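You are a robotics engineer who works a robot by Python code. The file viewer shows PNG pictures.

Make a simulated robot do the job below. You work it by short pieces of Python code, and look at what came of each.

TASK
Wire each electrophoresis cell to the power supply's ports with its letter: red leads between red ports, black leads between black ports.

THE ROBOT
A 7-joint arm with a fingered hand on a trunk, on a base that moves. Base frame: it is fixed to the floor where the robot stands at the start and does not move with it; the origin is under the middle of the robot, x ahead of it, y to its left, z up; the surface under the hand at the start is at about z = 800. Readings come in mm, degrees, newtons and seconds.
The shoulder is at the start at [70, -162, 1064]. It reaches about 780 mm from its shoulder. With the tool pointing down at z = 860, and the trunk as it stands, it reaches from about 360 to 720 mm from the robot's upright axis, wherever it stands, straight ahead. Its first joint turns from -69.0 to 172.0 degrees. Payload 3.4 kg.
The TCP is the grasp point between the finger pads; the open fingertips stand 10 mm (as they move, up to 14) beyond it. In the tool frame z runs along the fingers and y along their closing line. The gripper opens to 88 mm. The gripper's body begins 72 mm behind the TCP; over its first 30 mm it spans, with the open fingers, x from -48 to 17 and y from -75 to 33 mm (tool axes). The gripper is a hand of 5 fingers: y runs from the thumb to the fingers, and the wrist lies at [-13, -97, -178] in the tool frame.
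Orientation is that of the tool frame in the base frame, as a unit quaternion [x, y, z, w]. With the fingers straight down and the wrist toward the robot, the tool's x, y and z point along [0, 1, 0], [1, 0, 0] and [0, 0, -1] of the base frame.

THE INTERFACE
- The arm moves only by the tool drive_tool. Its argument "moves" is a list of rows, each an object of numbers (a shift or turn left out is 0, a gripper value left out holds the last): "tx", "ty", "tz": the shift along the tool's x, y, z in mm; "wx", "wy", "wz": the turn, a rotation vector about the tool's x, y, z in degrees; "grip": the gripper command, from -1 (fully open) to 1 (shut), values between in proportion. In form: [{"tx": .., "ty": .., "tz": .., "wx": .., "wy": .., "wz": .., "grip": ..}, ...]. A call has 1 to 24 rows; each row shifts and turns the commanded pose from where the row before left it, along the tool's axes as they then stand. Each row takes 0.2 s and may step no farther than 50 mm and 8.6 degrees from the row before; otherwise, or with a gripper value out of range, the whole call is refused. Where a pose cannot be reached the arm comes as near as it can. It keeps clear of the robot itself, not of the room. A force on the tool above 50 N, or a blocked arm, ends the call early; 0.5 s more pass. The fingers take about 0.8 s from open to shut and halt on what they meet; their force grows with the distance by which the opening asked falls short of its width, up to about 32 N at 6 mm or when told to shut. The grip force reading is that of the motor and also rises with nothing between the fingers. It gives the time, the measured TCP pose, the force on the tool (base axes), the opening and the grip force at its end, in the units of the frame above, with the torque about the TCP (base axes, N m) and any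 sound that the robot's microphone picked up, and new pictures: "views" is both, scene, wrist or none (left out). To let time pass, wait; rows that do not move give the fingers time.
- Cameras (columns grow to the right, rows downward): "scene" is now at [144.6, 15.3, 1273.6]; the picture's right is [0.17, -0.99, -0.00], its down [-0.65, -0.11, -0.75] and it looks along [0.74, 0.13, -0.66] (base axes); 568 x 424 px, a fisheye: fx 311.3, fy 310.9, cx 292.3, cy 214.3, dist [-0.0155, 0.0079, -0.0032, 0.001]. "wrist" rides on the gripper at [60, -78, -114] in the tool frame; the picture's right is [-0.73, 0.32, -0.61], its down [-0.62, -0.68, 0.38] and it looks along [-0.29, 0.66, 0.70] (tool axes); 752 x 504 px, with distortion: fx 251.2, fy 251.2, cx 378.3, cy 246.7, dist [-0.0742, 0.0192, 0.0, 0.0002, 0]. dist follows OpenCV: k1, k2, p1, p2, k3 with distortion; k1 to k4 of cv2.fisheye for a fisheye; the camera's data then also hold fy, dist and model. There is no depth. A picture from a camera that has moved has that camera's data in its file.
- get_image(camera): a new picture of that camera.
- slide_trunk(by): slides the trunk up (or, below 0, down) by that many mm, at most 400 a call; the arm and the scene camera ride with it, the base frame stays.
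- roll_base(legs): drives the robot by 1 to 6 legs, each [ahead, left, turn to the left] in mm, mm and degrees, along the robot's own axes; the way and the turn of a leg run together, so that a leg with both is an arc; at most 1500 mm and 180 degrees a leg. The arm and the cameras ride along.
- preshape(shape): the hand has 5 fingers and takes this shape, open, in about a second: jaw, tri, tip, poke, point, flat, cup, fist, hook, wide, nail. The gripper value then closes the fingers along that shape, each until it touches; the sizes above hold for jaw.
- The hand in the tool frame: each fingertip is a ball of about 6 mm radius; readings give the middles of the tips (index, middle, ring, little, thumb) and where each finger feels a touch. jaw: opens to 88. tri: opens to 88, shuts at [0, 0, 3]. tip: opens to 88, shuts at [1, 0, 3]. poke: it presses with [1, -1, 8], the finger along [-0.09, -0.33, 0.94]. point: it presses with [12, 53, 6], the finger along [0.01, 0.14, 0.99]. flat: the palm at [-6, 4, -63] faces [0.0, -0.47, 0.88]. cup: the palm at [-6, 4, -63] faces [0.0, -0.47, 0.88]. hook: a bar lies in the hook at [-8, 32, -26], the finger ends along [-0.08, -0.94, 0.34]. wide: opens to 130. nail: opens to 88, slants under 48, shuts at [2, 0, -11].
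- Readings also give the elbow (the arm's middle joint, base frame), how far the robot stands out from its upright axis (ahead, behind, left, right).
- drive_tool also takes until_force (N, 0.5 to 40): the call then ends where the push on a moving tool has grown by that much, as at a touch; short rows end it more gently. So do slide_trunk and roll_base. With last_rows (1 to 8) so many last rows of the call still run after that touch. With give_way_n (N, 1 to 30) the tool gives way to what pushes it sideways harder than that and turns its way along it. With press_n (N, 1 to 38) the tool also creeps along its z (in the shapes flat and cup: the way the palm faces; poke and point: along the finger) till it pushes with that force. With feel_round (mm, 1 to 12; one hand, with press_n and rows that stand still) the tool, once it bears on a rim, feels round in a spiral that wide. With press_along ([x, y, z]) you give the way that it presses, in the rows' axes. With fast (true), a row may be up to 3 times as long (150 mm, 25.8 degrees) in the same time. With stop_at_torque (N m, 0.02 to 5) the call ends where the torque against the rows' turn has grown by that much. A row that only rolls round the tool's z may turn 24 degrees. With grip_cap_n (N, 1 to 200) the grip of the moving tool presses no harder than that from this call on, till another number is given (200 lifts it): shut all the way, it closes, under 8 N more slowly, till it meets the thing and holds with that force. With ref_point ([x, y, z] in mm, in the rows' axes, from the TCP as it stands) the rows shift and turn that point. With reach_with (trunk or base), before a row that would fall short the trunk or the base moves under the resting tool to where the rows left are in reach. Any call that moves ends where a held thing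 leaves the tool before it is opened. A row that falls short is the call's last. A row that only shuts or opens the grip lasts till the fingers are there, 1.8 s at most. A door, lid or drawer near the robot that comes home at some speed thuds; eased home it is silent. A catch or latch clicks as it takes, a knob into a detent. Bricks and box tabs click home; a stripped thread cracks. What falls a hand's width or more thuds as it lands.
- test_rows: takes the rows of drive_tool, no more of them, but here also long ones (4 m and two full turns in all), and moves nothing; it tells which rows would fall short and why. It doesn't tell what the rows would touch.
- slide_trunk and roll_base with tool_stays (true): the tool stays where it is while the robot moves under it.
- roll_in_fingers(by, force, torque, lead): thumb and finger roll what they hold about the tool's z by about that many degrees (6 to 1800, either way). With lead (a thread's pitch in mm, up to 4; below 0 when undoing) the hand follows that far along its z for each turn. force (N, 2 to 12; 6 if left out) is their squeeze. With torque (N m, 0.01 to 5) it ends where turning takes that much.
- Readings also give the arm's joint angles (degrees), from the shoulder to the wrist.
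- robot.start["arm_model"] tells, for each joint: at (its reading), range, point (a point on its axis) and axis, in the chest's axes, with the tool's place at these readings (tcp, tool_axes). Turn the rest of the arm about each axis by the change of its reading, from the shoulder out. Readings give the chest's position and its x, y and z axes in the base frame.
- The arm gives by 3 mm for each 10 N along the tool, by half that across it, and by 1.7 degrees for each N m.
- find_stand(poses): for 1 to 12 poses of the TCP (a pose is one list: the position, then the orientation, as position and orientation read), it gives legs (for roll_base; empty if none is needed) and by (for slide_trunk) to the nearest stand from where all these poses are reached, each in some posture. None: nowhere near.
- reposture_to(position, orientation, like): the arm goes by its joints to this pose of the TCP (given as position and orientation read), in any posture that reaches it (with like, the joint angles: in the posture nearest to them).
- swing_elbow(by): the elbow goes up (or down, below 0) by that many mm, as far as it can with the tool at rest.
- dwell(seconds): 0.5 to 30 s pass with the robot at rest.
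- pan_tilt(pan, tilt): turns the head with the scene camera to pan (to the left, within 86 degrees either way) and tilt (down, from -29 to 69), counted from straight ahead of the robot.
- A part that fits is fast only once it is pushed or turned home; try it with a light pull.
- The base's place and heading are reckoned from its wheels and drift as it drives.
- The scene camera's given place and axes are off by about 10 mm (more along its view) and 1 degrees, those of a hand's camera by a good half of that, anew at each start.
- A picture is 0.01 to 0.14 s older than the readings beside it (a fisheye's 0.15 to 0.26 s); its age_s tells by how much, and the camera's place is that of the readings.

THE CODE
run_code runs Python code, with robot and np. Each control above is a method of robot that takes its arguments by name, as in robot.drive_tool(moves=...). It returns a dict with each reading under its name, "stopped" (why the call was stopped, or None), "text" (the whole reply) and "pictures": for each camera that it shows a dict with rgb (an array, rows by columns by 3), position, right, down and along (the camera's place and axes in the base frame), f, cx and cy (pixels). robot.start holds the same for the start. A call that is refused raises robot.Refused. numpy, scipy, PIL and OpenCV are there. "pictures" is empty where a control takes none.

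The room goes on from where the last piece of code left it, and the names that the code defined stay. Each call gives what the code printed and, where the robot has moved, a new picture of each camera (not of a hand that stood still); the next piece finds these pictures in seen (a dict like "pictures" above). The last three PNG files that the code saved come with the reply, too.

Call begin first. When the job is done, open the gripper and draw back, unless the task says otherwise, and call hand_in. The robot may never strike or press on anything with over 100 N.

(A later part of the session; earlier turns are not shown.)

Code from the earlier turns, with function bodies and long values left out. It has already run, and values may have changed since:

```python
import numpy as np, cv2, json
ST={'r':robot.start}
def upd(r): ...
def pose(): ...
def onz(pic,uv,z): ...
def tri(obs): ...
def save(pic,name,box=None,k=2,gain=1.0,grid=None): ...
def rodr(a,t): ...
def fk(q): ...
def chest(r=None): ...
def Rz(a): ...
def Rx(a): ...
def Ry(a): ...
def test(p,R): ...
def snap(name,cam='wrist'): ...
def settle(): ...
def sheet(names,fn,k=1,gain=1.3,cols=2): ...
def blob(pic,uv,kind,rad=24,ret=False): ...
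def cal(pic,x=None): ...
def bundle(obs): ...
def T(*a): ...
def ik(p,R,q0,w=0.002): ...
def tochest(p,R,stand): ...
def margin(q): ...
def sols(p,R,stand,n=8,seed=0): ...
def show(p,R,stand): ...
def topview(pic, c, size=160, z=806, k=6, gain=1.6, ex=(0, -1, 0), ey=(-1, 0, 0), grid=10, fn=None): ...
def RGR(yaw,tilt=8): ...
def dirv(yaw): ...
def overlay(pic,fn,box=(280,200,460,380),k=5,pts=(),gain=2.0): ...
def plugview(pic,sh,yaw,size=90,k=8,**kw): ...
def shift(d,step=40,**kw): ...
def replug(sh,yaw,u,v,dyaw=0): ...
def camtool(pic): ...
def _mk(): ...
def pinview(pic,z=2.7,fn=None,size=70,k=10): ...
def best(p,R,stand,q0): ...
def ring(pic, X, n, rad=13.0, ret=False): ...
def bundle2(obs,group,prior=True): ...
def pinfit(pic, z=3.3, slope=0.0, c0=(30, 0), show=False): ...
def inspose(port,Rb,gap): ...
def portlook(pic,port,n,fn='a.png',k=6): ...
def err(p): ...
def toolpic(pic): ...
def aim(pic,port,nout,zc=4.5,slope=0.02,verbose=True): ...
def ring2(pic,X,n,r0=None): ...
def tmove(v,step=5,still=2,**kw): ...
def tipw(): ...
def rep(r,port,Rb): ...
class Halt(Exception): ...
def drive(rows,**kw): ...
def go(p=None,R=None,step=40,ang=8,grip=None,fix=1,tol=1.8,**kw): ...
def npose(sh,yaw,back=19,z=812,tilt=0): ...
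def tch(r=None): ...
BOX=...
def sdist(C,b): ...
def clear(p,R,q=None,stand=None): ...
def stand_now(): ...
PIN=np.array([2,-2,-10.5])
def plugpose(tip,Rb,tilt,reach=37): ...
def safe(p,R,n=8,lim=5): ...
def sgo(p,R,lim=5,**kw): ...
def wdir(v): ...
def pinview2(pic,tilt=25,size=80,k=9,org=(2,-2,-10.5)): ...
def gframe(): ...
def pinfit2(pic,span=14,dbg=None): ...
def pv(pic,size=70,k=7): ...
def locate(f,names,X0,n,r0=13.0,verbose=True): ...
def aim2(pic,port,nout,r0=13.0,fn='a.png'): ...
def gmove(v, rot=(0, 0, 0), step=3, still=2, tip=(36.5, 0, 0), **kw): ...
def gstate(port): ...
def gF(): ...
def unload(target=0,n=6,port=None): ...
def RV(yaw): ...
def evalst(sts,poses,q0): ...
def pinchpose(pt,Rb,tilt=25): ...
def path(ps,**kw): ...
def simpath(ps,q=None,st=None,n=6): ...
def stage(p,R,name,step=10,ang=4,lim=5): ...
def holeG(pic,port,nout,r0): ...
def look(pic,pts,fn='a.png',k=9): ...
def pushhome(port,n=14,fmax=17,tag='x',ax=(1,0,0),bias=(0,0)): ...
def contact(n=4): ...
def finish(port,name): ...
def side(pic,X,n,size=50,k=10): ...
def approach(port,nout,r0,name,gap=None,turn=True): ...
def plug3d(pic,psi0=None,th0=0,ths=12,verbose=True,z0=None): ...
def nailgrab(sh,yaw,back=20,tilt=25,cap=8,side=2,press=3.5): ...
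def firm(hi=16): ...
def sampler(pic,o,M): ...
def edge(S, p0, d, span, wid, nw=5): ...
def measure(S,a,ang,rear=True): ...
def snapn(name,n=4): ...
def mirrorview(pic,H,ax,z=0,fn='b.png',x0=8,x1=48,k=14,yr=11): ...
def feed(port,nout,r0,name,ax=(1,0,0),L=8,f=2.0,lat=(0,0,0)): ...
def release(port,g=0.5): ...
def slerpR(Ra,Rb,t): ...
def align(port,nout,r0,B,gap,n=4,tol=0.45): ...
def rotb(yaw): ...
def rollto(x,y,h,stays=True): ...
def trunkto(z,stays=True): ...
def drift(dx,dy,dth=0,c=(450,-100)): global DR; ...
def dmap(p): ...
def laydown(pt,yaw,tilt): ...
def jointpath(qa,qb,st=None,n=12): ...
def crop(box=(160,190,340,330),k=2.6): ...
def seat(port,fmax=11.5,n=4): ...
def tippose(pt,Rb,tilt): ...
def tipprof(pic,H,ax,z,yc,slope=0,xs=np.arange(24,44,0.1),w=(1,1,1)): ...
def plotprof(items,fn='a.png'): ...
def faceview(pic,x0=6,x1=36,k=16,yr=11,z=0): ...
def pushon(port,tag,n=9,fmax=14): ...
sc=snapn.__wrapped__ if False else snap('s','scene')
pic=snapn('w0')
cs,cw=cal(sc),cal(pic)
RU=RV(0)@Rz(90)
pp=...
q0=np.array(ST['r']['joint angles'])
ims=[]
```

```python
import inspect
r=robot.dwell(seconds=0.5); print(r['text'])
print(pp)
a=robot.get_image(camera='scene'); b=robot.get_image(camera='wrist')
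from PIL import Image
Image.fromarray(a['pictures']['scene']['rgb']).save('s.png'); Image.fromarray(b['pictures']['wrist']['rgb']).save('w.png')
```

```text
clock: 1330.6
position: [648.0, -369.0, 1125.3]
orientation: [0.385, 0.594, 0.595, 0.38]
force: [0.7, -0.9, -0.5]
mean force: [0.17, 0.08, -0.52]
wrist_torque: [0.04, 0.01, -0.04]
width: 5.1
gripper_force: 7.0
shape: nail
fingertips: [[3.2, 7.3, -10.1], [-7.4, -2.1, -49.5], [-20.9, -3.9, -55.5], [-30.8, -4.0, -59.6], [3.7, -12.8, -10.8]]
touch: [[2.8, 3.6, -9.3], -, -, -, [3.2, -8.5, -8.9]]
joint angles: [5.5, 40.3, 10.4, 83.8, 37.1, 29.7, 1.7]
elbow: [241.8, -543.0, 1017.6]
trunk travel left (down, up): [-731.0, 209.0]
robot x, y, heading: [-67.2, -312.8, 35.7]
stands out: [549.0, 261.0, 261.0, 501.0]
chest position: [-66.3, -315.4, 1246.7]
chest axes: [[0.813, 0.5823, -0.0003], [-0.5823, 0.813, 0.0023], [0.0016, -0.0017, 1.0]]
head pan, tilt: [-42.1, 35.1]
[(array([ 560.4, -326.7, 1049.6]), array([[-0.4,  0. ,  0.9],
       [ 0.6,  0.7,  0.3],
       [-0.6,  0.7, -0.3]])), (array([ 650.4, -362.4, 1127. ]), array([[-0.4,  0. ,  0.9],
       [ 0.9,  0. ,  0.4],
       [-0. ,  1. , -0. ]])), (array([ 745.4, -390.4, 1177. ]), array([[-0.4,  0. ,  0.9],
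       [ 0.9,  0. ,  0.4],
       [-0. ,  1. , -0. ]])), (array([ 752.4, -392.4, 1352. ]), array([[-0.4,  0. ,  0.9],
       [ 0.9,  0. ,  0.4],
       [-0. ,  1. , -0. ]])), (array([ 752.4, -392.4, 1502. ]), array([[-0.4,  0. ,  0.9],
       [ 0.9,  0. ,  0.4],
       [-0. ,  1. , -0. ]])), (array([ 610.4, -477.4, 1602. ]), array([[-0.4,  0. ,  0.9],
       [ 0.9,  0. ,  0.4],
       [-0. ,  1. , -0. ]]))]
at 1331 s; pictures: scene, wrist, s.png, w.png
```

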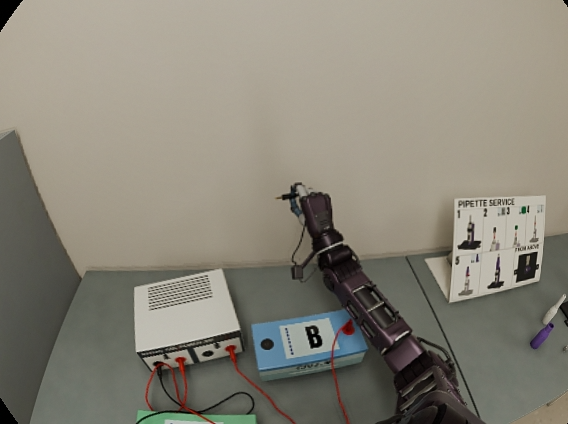

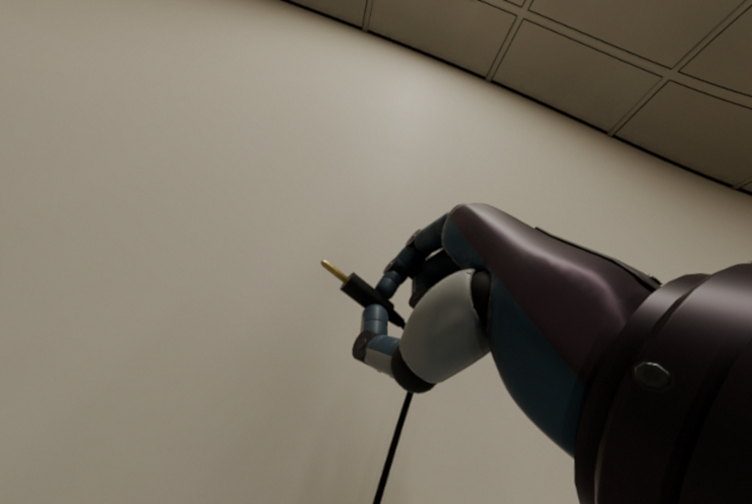

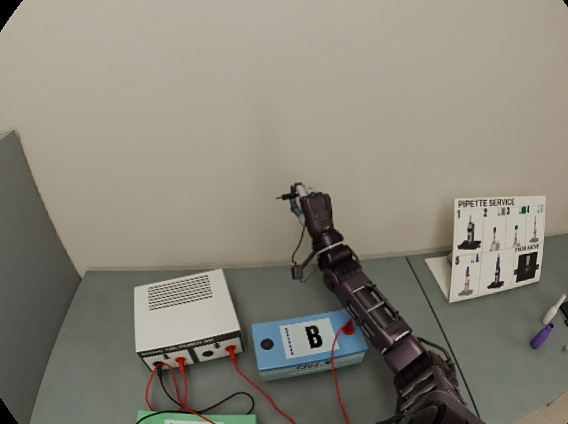

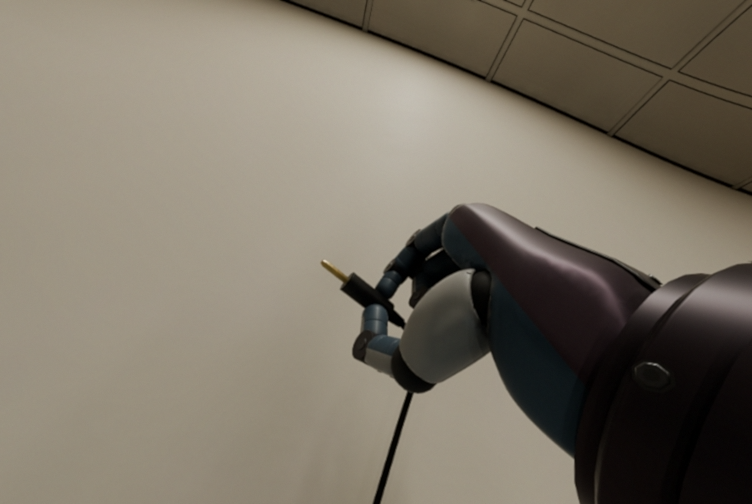

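```python
ims=[]
p0,R0=pose()
p1=p0+0.6*(pp[2][0]-p0)
r=sgo(p1,pp[2][1],step=8,fix=0,until_force=2.5); r=settle(); tch(); pic=snap('u1'); pinfit2(pic); ims.append(pv(pic)); c1=crop((220,130,400,330),3)
print(r['stopped'])
r=sgo(pp[2][0]-np.array([8,0,0]),pp[2][1],step=5,fix=0,until_force=2.5); r=settle(); tch(); pic=snap('u2'); pinfit2(pic); ims.append(pv(pic)); c2=crop((220,130,400,330),3)
save(np.hstack(ims),'a.png',k=1); save(np.hstack([c1,c2]),'b.png',k=1)
```

```text
at [707.0, -382.3, 1157.1] q [20.0, 48.0, 1.0, 68.0, 35.0, 33.0, 11.0] clear {}
  z 1157.0 w 5.1 gf 7.2 F [-0.05, 0.24, -0.22] idx [3.2, 7.3, -10.1] [3.5, 2.9, -9.2] th [3.7, -12.8, -10.8] [3.3, -7.7, -9.2] others 
  pin base [22.   4.2] tip [39.5  8.6] ang 14.1 wid 4.4
None
at [737.6, -390.7, 1176.7] q [30.0, 50.0, -7.0, 57.0, 32.0, 36.0, 17.0] clear {}
  z 1176.7 w 5.2 gf 7.0 F [-0.07, 0.19, 0.05] idx [3.2, 7.3, -10.1] [2.2, 2.7, -8.3] th [3.7, -12.8, -10.8] [2.3, -7.7, -9.2] others 
  pin base [21.7  2.9] tip [38.9  6. ] ang 10.3 wid 4.3
at 1338 s; pictures: scene, wrist, a.png, b.png
```

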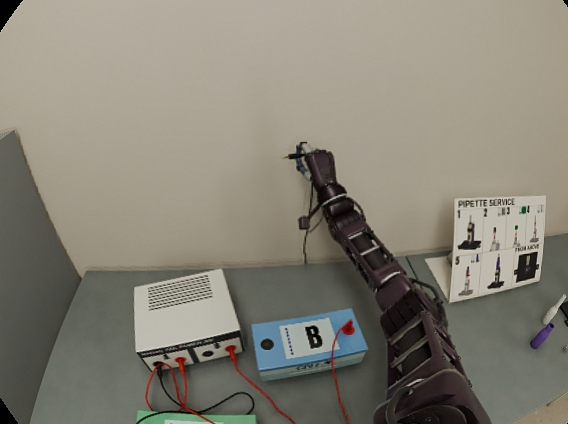

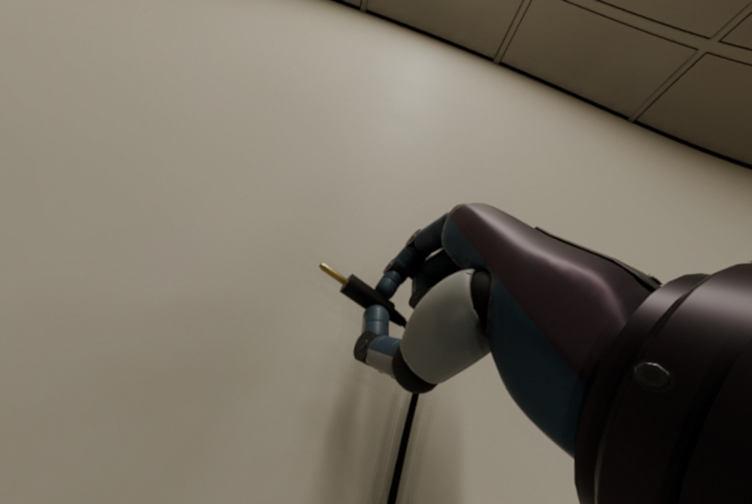

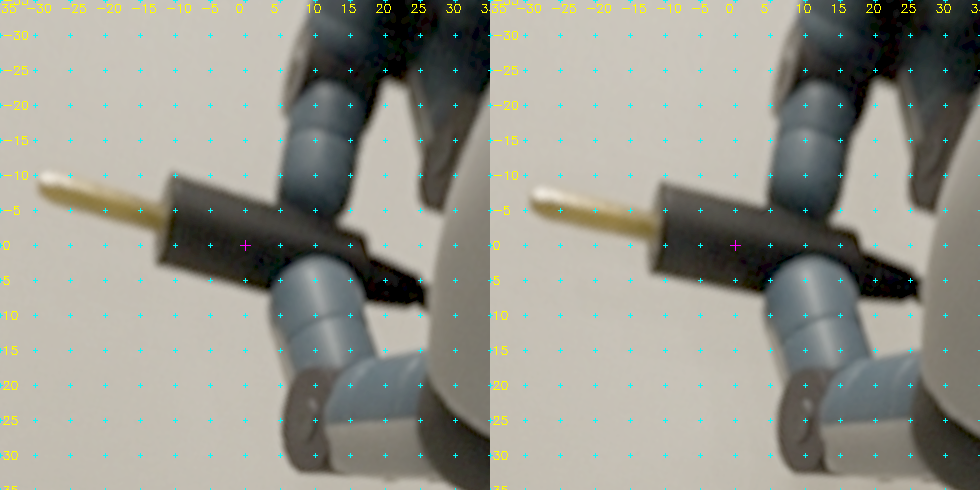

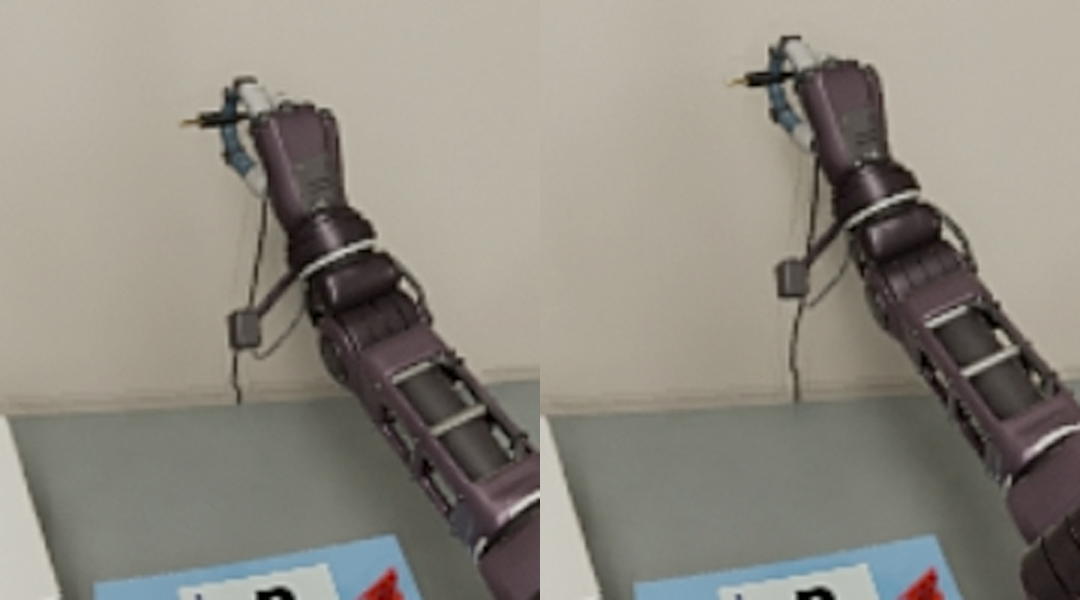

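```python
ims=[];cs=[]
for i in range(3):
    r=upd(robot.slide_trunk(by=60,until_force=1.5)); print(r['stopped']); r=upd(robot.dwell(seconds=0.6)); tch(); pic=snap('u%d'%i); pinfit2(pic); ims.append(pv(pic)); cs.append(crop((220,130,400,380),2.4))
    if np.linalg.norm(r['mean force'])>1.2: break
print(r['position'],r['chest position'])
save(np.hstack(ims),'a.png',k=1); save(np.hstack(cs),'b.png',k=1)
```

```text
None
  z 1236.4 w 5.3 gf 6.9 F [-0.2, -0.24, -0.41] idx [3.2, 7.3, -10.1] [2.9, 2.9, -9.6] th [3.7, -12.8, -10.8] [2.1, -7.3, -9.4] others 
  pin base [21.6  3.1] tip [39.2  6.5] ang 11.1 wid 4.4
None
  z 1296.9 w 5.2 gf 7.2 F [0.09, 0.08, -0.51] idx [3.2, 7.3, -10.1] [2.6, 3.0, -9.4] th [2.8, -10.2, -12.3] [1.7, -6.6, -9.8] others 
  pin base [21.9  3.9] tip [39.2  7.9] ang 13.0 wid 4.4
None
  z 1357.1 w 5.2 gf 7.4 F [-0.05, 0.0, -0.4] idx [3.0, 6.9, -10.3] [3.0, 3.0, -9.0] th [2.3, -11.6, -11.2] [2.2, -7.0, -9.6] others 
  pin base [21.5  2.5] tip [39.   5.7] ang 10.2 wid 4.4
[734.9, -389.7, 1357.1] [-65.7, -316.0, 1424.2]
at 1353 s; pictures: scene, wrist, a.png, b.png
```

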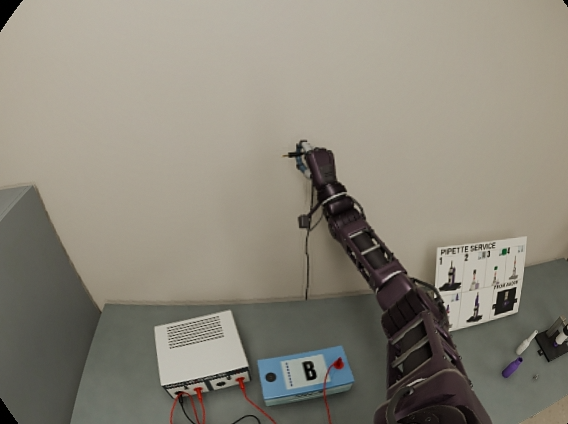

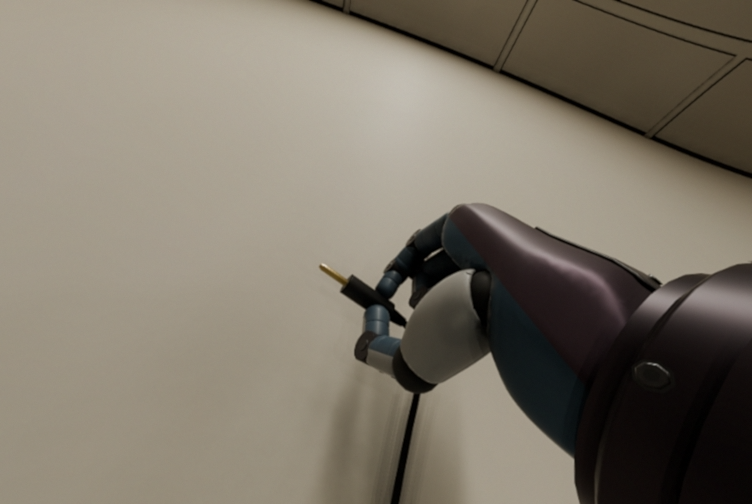

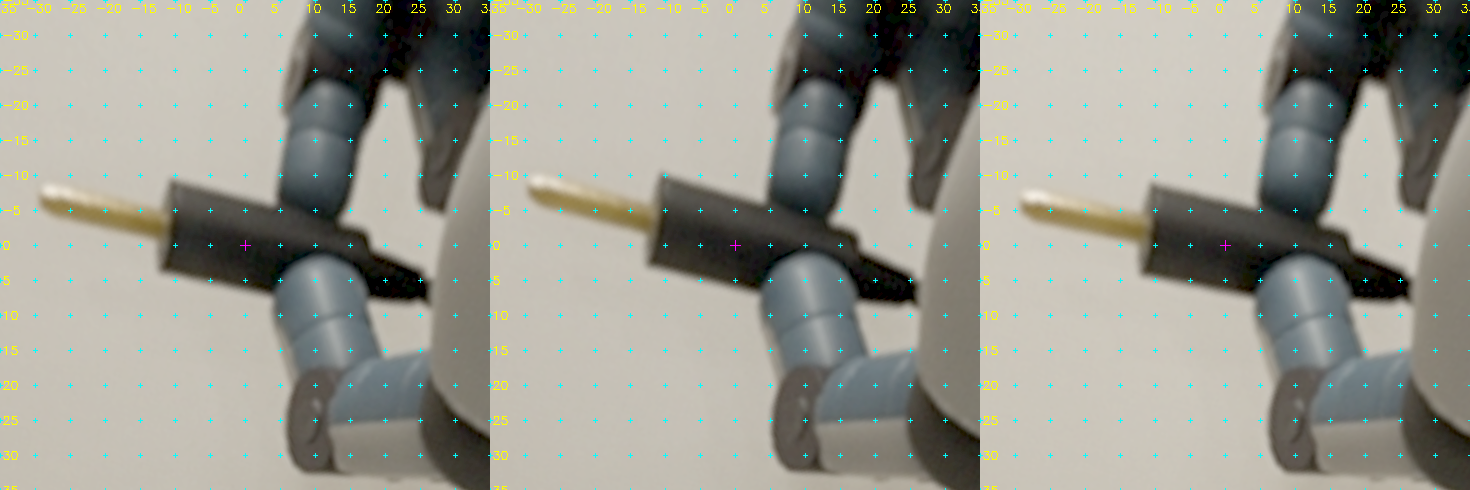

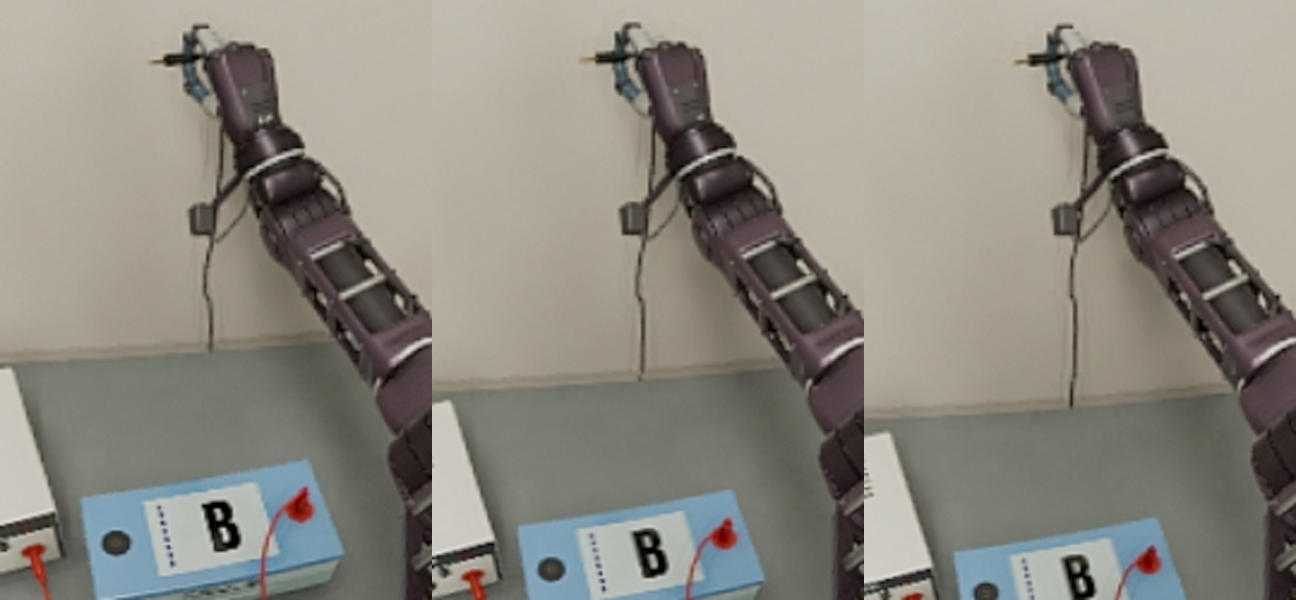

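```python
ims=[];cs=[]
r=shift([6,0,0],step=2,until_force=2); r=settle(); tch()
for i in range(10):
    r=shift([0,0,14],step=2.5,until_force=1.2); st=r['stopped']; r=upd(robot.dwell(seconds=0.8)); print(r['position'],r['mean force'],r['width'],r['touch'][0],r['touch'][4])
    if i%2==1 or st: 
        pic=snap('u%d'%i); pinfit2(pic); ims.append(pv(pic,70,5)); cs.append(crop((270,250,340,330),5))
    if np.linalg.norm(r['mean force'])>1.0 or st: break
save(np.hstack(ims),'a.png',k=1); save(np.hstack(cs),'b.png',k=1)
```

```text
z 1356.5 w 5.5 gf 7.5 F [-0.23, 0.13, -0.53] idx [3.0, 6.9, -10.3] [3.4, 3.4, -9.2] th [2.7, -11.2, -11.7] [2.0, -7.3, -8.6] others 
[743.6, -390.3, 1371.2] [0.21, -0.36, -0.3] 5.6 [3.6, 2.4, -9.2] [1.8, -7.3, -8.2]
[744.1, -391.7, 1384.4] [-0.02, 0.2, -0.6] 5.6 [3.6, 3.3, -8.4] [1.2, -6.5, -9.1]
  pin base [21.7  3.5] tip [39.2  7.6] ang 13.2 wid 4.4
[743.8, -391.7, 1397.2] [-0.14, -0.08, -0.39] 5.5 [3.4, 5.2, -9.2] [2.5, -7.4, -9.2]
[744.0, -390.5, 1412.7] [0.09, -0.25, -0.37] 5.5 [3.0, 3.7, -9.0] [1.9, -6.8, -8.5]
  pin base [21.7  3.1] tip [39.2  6.3] ang 10.4 wid 4.4
[742.2, -390.4, 1426.4] [0.18, -0.24, -0.07] 5.5 [3.8, 4.4, -8.6] [2.6, -6.9, -8.6]
[743.2, -391.3, 1440.0] [0.07, -0.03, -0.33] 5.5 [4.3, 4.2, -8.9] [2.1, -6.7, -7.5]
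  pin base [22.   3.9] tip [39.4  7.8] ang 12.4 wid 4.4
[743.1, -390.0, 1454.0] [-0.25, -0.02, -0.55] 5.5 [3.2, 4.6, -9.2] [2.2, -7.4, -7.3]
[743.8, -391.5, 1467.6] [-0.28, -0.16, -0.59] 5.5 [4.3, 4.2, -8.9] [1.8, -6.9, -8.0]
  pin base [22.   3.8] tip [39.5  7.9] ang 12.9 wid 4.4
[743.8, -389.7, 1479.9] [0.01, 0.15, -0.25] 5.5 [4.4, 3.6, -9.2] [2.0, -7.1, -7.1]
[741.4, -390.4, 1494.7] [0.38, -0.12, -0.2] 5.5 [4.5, 3.8, -8.8] [2.1, -7.1, -7.2]
  pin base [22.   3.8] tip [39.6  7.8] ang 12.8 wid 4.4
at 1379 s; pictures: scene, wrist, a.png, b.png
```

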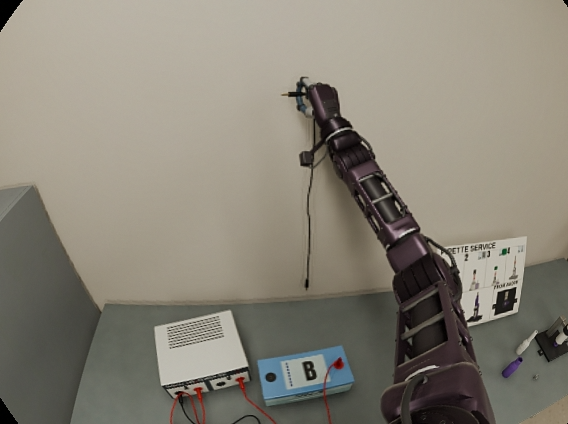

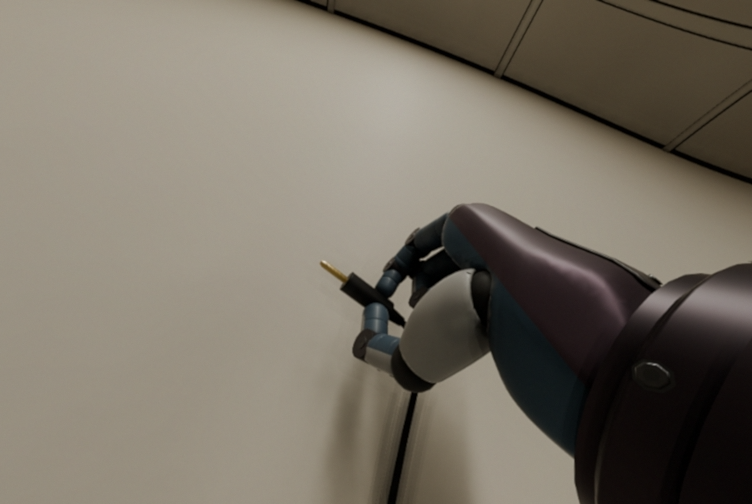

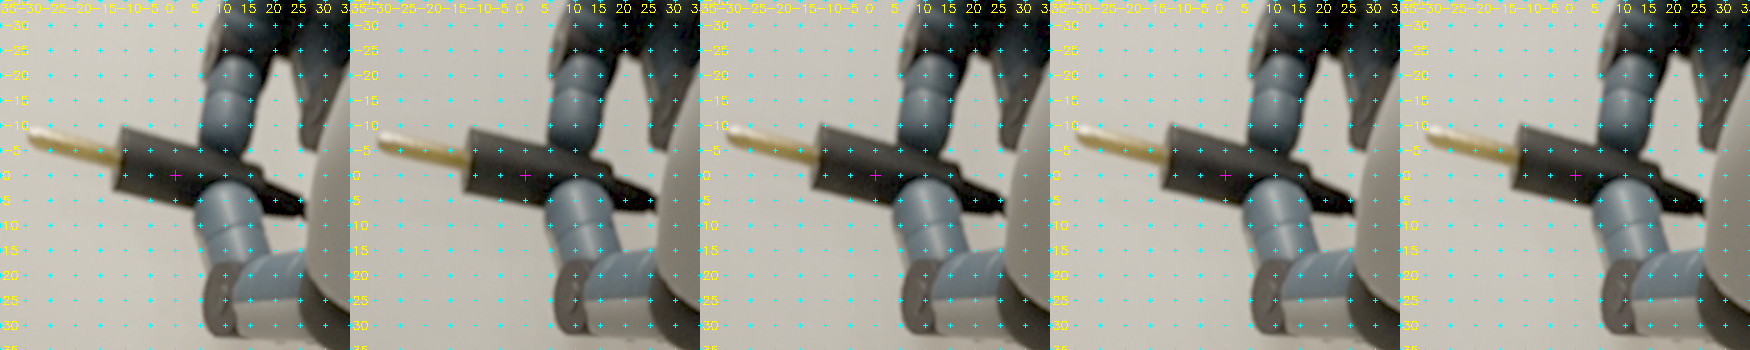

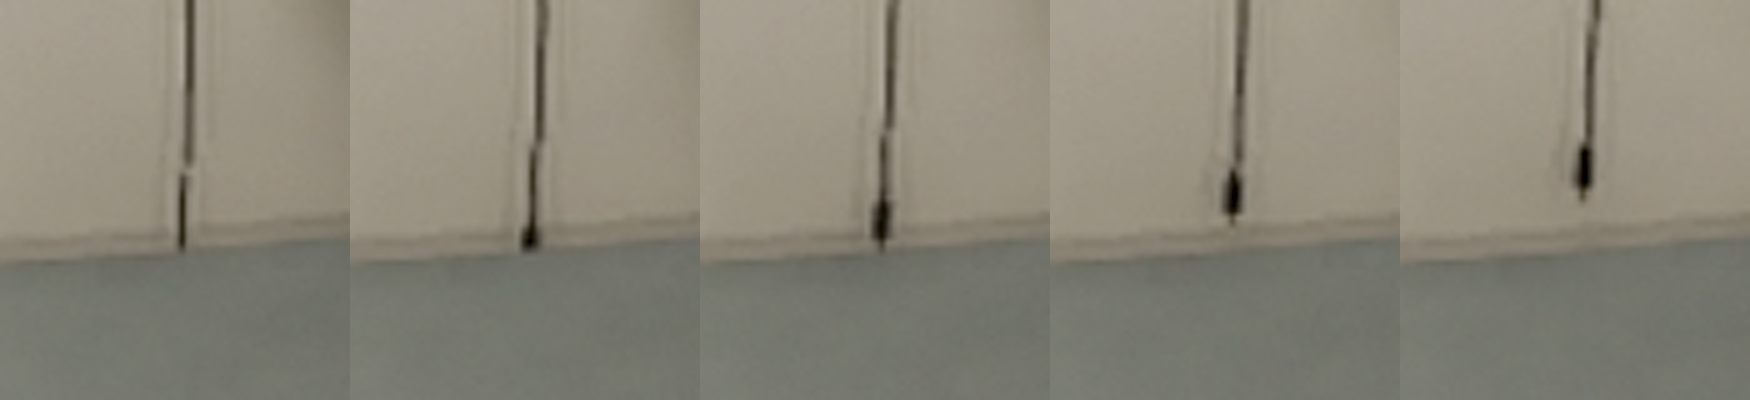

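```python
contact(3)
p0,R0=pose()
r=sgo(p0+np.array([-100,0,15]),R0,step=6,fix=0); r=upd(robot.dwell(seconds=1)); contact(3)
r=upd(robot.pan_tilt(pan=-42,tilt=58)); sc=snap('top','scene')
save(sc,'a.png',k=2.4,gain=1.3)
topview(sc,(450,-300),900,z=803,k=1.2,grid=50,fn='b.png')
print(BOX)
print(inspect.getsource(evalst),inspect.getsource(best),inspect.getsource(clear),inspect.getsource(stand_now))
```

```text
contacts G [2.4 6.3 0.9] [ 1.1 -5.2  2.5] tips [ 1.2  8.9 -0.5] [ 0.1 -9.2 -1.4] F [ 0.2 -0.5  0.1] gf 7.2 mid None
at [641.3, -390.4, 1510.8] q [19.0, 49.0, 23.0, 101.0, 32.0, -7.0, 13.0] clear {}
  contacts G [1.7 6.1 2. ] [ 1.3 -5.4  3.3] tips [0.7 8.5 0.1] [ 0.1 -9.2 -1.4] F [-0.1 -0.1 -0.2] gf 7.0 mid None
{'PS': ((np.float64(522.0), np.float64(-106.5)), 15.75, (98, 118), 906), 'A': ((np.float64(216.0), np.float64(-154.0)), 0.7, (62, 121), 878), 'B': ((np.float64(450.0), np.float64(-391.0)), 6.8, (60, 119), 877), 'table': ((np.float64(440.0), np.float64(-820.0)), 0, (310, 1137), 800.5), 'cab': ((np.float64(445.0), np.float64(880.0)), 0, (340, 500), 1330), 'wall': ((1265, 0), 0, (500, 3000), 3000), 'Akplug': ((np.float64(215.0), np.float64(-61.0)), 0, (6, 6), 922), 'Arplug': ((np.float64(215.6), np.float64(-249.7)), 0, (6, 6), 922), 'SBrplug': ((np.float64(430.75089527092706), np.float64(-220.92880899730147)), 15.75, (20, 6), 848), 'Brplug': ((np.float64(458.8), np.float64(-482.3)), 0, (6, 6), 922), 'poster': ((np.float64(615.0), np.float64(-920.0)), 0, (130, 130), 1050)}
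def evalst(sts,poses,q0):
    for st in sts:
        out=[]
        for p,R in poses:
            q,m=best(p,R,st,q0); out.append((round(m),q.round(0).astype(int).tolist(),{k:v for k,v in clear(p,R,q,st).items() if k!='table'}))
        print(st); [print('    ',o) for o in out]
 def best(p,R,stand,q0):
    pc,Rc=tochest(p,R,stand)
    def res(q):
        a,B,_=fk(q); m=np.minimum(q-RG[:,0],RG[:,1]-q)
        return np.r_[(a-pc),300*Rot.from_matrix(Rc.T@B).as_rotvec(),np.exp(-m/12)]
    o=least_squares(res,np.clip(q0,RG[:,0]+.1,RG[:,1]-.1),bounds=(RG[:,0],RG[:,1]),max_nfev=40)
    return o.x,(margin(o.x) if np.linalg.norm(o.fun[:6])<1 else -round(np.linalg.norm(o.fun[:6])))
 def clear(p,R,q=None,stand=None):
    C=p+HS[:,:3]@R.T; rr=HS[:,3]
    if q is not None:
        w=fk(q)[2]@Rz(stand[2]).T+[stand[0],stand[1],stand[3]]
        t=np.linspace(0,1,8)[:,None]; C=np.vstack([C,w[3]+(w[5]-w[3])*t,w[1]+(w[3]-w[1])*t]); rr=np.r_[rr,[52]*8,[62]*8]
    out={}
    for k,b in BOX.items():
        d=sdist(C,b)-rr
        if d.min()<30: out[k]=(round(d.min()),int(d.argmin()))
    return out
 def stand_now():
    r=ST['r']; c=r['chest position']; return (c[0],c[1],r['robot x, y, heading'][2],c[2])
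at 1389 s; pictures: scene, wrist, a.png, b.png
```

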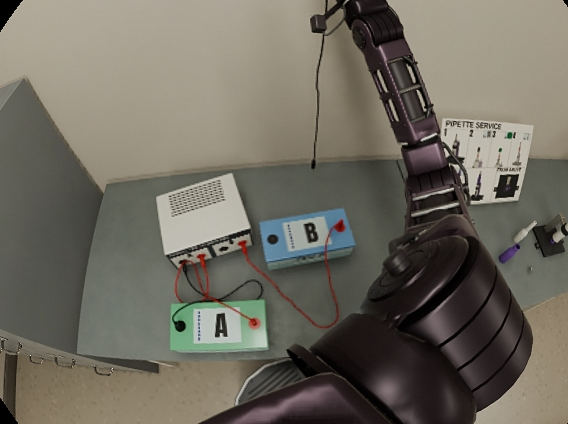

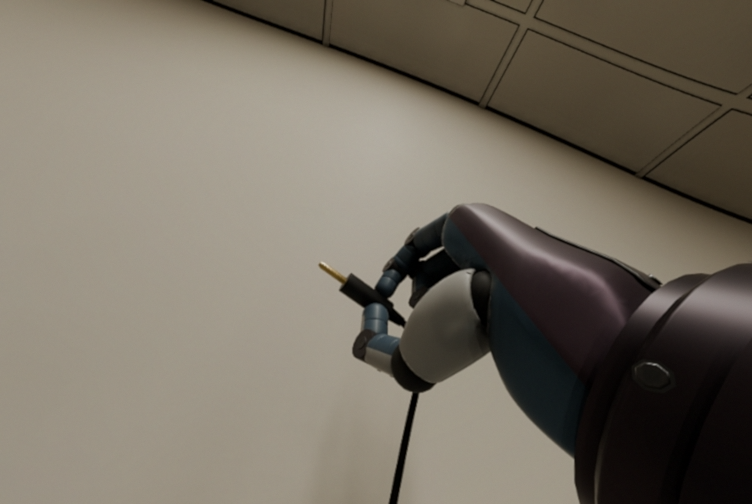

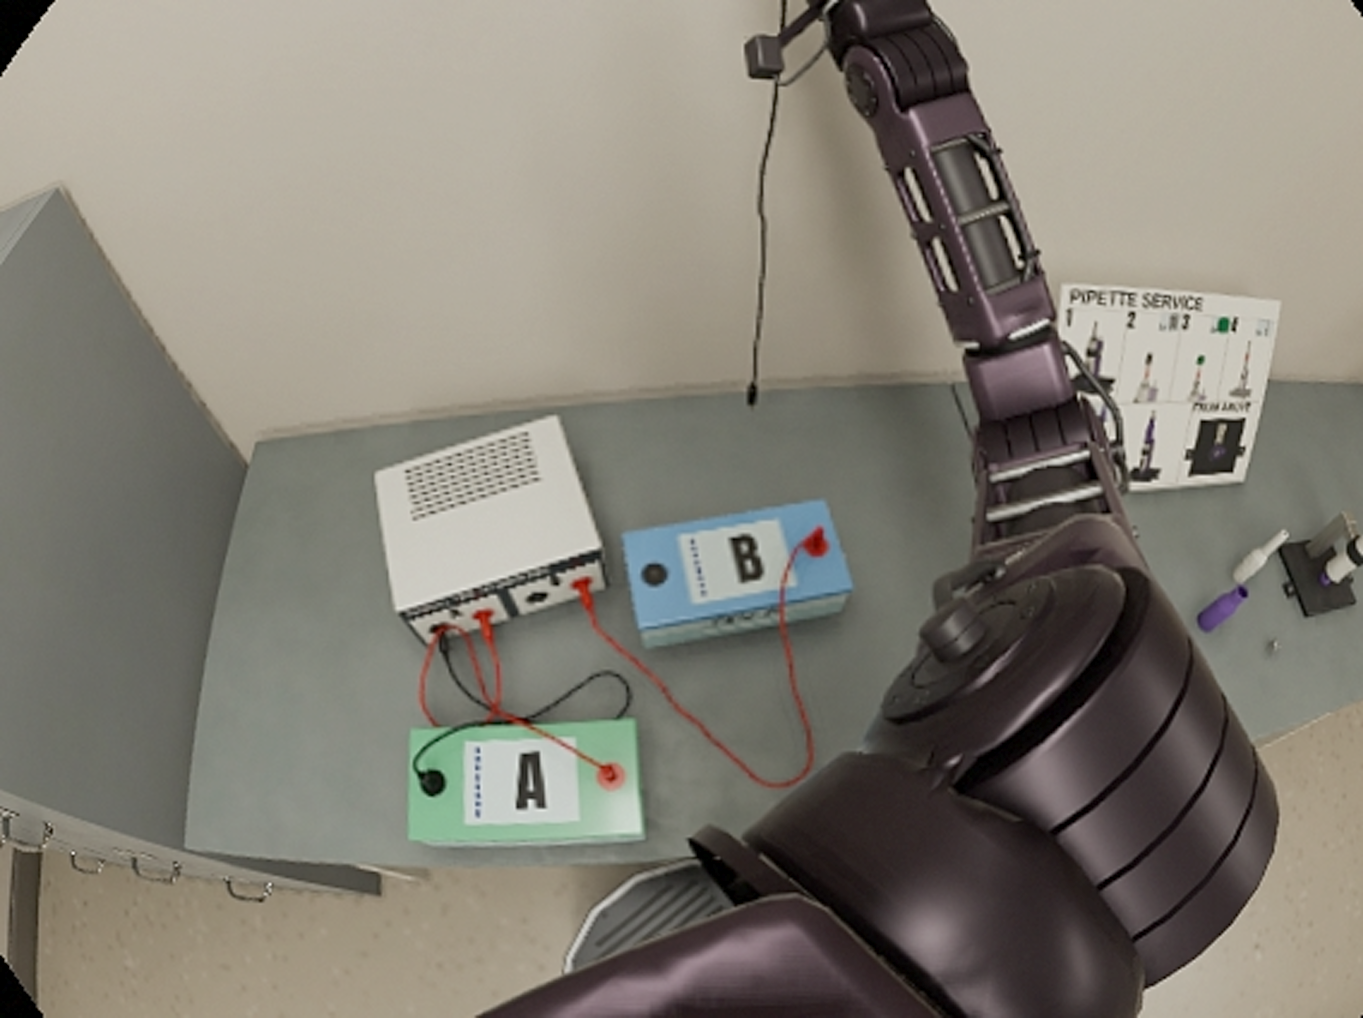

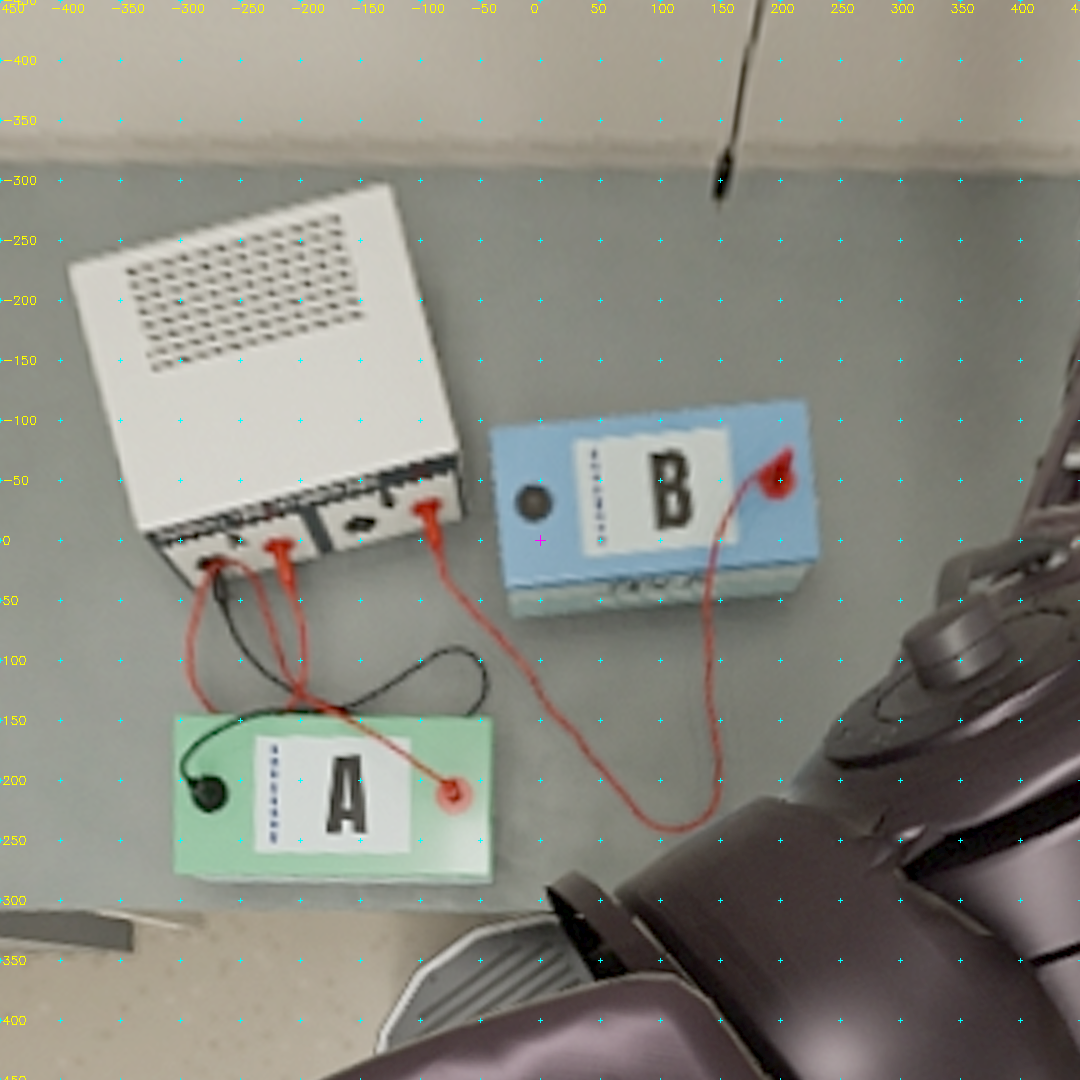

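```python
def pz(pt,R): return np.array(pt,float)-R@PIN,R
RDn=rotb(90)@Ry(25)
Rm=lambda t: slerpR(RU,RDn,t)
plan=[pz((620,-430,1440),RU),pz((590,-540,1330),RU),pz((520,-620,1200),Rm(.25)),pz((430,-650,1060),Rm(.5)),pz((360,-640,930),Rm(.8)),pz((340,-600,835),RDn)]
st=stand_now()
for zc in (1424,1330):
    print(zc); simpath(plan,st=(st[0],st[1],st[2],zc),n=3)
```

```text
1424
   [ 630.5 -432.  1442. ] [21, 21, 36, 109, 8, -11, -2] margin 35 {}
   [ 600.5 -542.  1332. ] [-5, 26, 46, 99, 16, 14, 8] margin 36 {}
   [ 530.6 -621.1 1197.7] [-34, 27, 49, 96, 25, 16, 24] margin 32 {}
   [ 439.  -649.9 1053.9] [-51, 29, 37, 85, 27, 24, 37] margin 15 {}
   [ 365.2 -638.3  920.6] [-51, 41, 13, 69, 27, 26, 54] margin 12 {}
   [ 342.  -597.4  824.6] [-29, 45, -19, 46, 18, 29, 75] margin 20 {}
1330
   [ 630.5 -432.  1442. ] [32, 31, 30, 111, 2, -27, 7] margin 33 {}
   [ 600.5 -542.  1332. ] [0, 33, 49, 108, 14, -4, 13] margin 32 {}
   [ 530.6 -621.1 1197.7] [-37, 31, 60, 110, 30, -1, 25] margin 29 {}
   [ 439.  -649.9 1053.9] [-63, 29, 50, 104, 35, 12, 36] margin 3 {}
   [ 365.2 -638.3  920.6] [-65, 32, 37, 93, -21, 15, 98] margin 1 {}
   [ 342.  -597.4  824.6] [-56, 45, 14, 80, -19, 14, 106] margin 2 {}
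at 1389 s; pictures: none, as the robot has not moved
```

```python
ims=[];cs=[]
for i,(p,R) in enumerate(plan[:3]):
    r=go(p,R,step=12,ang=3,fix=0); tch(); pic=snap('l%d'%i); ims.append(pv(pic)); sc=snap('ls%d'%i,'scene'); cs.append(sc['rgb'][80:330,200:450])
save(np.hstack(ims),'a.png',k=1); save(np.hstack(cs),'b.png',k=2,gain=1.3)
```

```text
z 1440.0 w 5.4 gf 6.9 F [0.08, -0.32, -0.74] idx [2.6, 6.5, -10.1] [2.8, 3.7, -8.7] th [2.7, -11.2, -11.7] [0.8, -6.3, -7.5] others 
  z 1333.2 w 5.4 gf 7.2 F [0.02, -0.03, -0.17] idx [2.6, 6.5, -10.1] [1.5, 3.9, -6.6] th [3.1, -11.1, -10.1] [1.8, -7.2, -6.7] others 
  z 1196.5 w 5.4 gf 7.5 F [-0.59, -0.14, -0.03] idx [2.6, 6.5, -10.1] [1.7, 4.0, -7.3] th [3.1, -11.1, -10.1] [0.9, -7.5, -6.1] others
at 1403 s; pictures: scene, wrist, a.png, b.png
```

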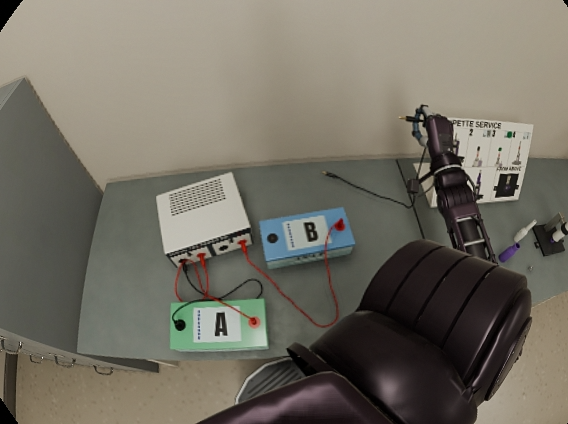

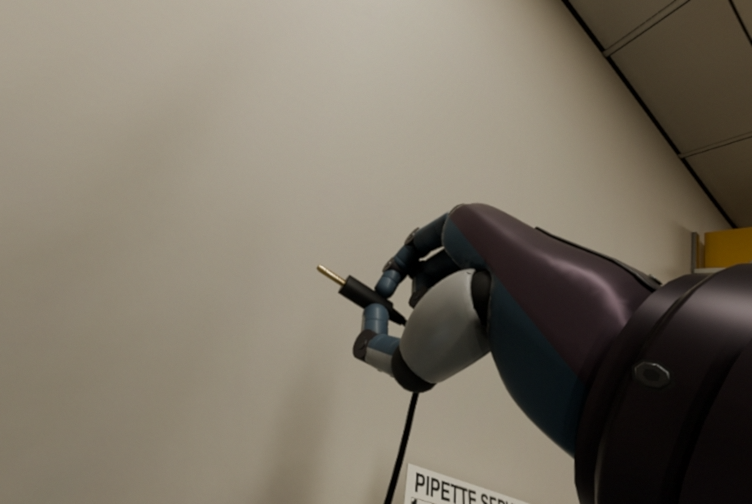

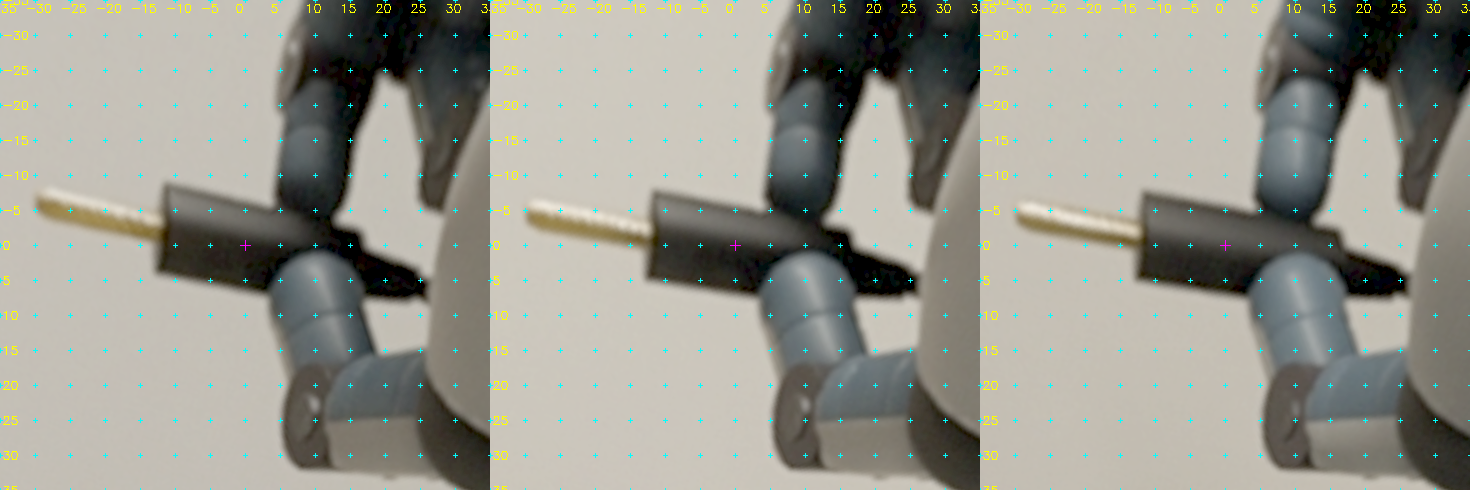

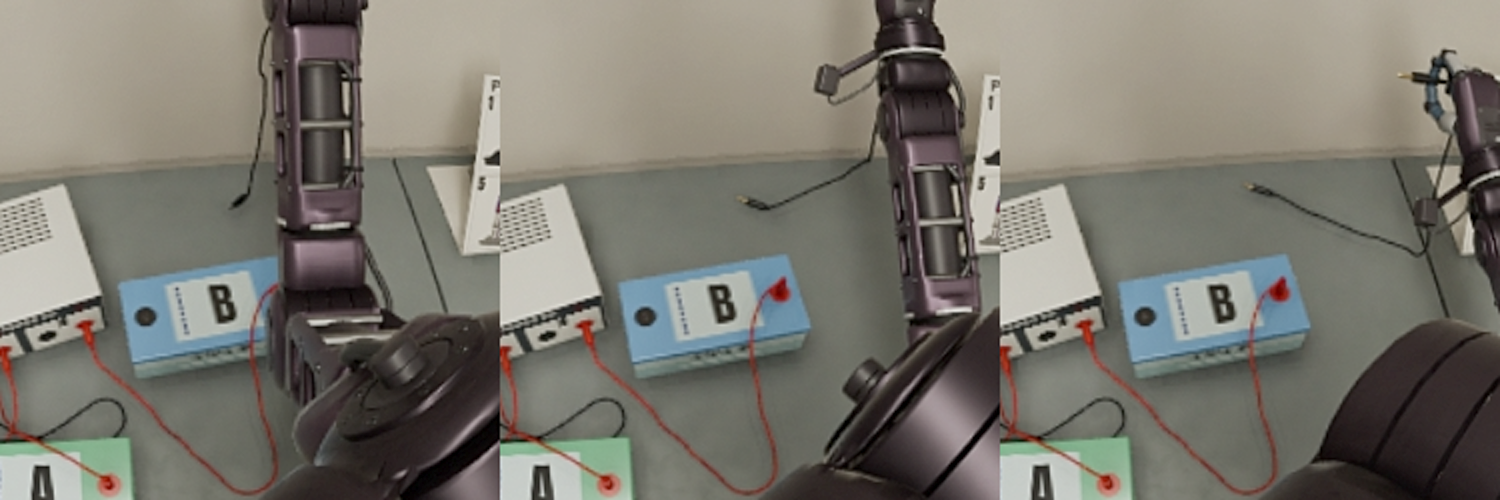

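```python
ims=[];cs=[]
plan2=[pz((385,-655,1110),Rm(.5)),pz((315,-650,960),Rm(.75)),pz((290,-610,840),RDn)]
for i,(p,R) in enumerate(plan2):
    r=go(p,R,step=16,ang=3.5,fix=0); tch(); print(r['joint angles']); pic=snap('l%d'%i); ims.append(pv(pic)); sc=snap('ls%d'%i,'scene'); cs.append(sc['rgb'][130:380,250:500])
save(np.hstack(ims),'a.png',k=1); save(np.hstack(cs),'b.png',k=2,gain=1.3)
```

```text
z 1104.7 w 4.9 gf 7.1 F [-0.31, 0.25, -0.34] idx [2.6, 6.5, -10.1] [2.1, 4.3, -7.8] th [4.2, -10.8, -10.7] [0.8, -7.2, -6.2] others 
[-63.4, 24.4, 44.2, 99.7, 29.9, 21.1, 37.1]
  z 952.3 w 4.6 gf 7.2 F [-0.06, 0.14, -0.11] idx [2.6, 6.5, -10.1] [0.0, 4.3, -6.6] th [1.7, -11.0, -13.0] [0.0, -6.3, -7.5] others 
[-61.1, 34.2, 20.1, 77.6, 28.4, 29.5, 46.9]
  z 826.2 w 5.5 gf 7.5 F [-0.26, -0.37, -0.53] idx [3.2, 6.8, -10.9] [-0.4, 4.6, -6.8] th [2.8, -10.7, -11.1] [0.6, -8.2, -7.1] others 
[-37.6, 43.1, -14.1, 51.8, 22.5, 30.6, 67.6]
at 1418 s; pictures: scene, wrist, a.png, b.png
```

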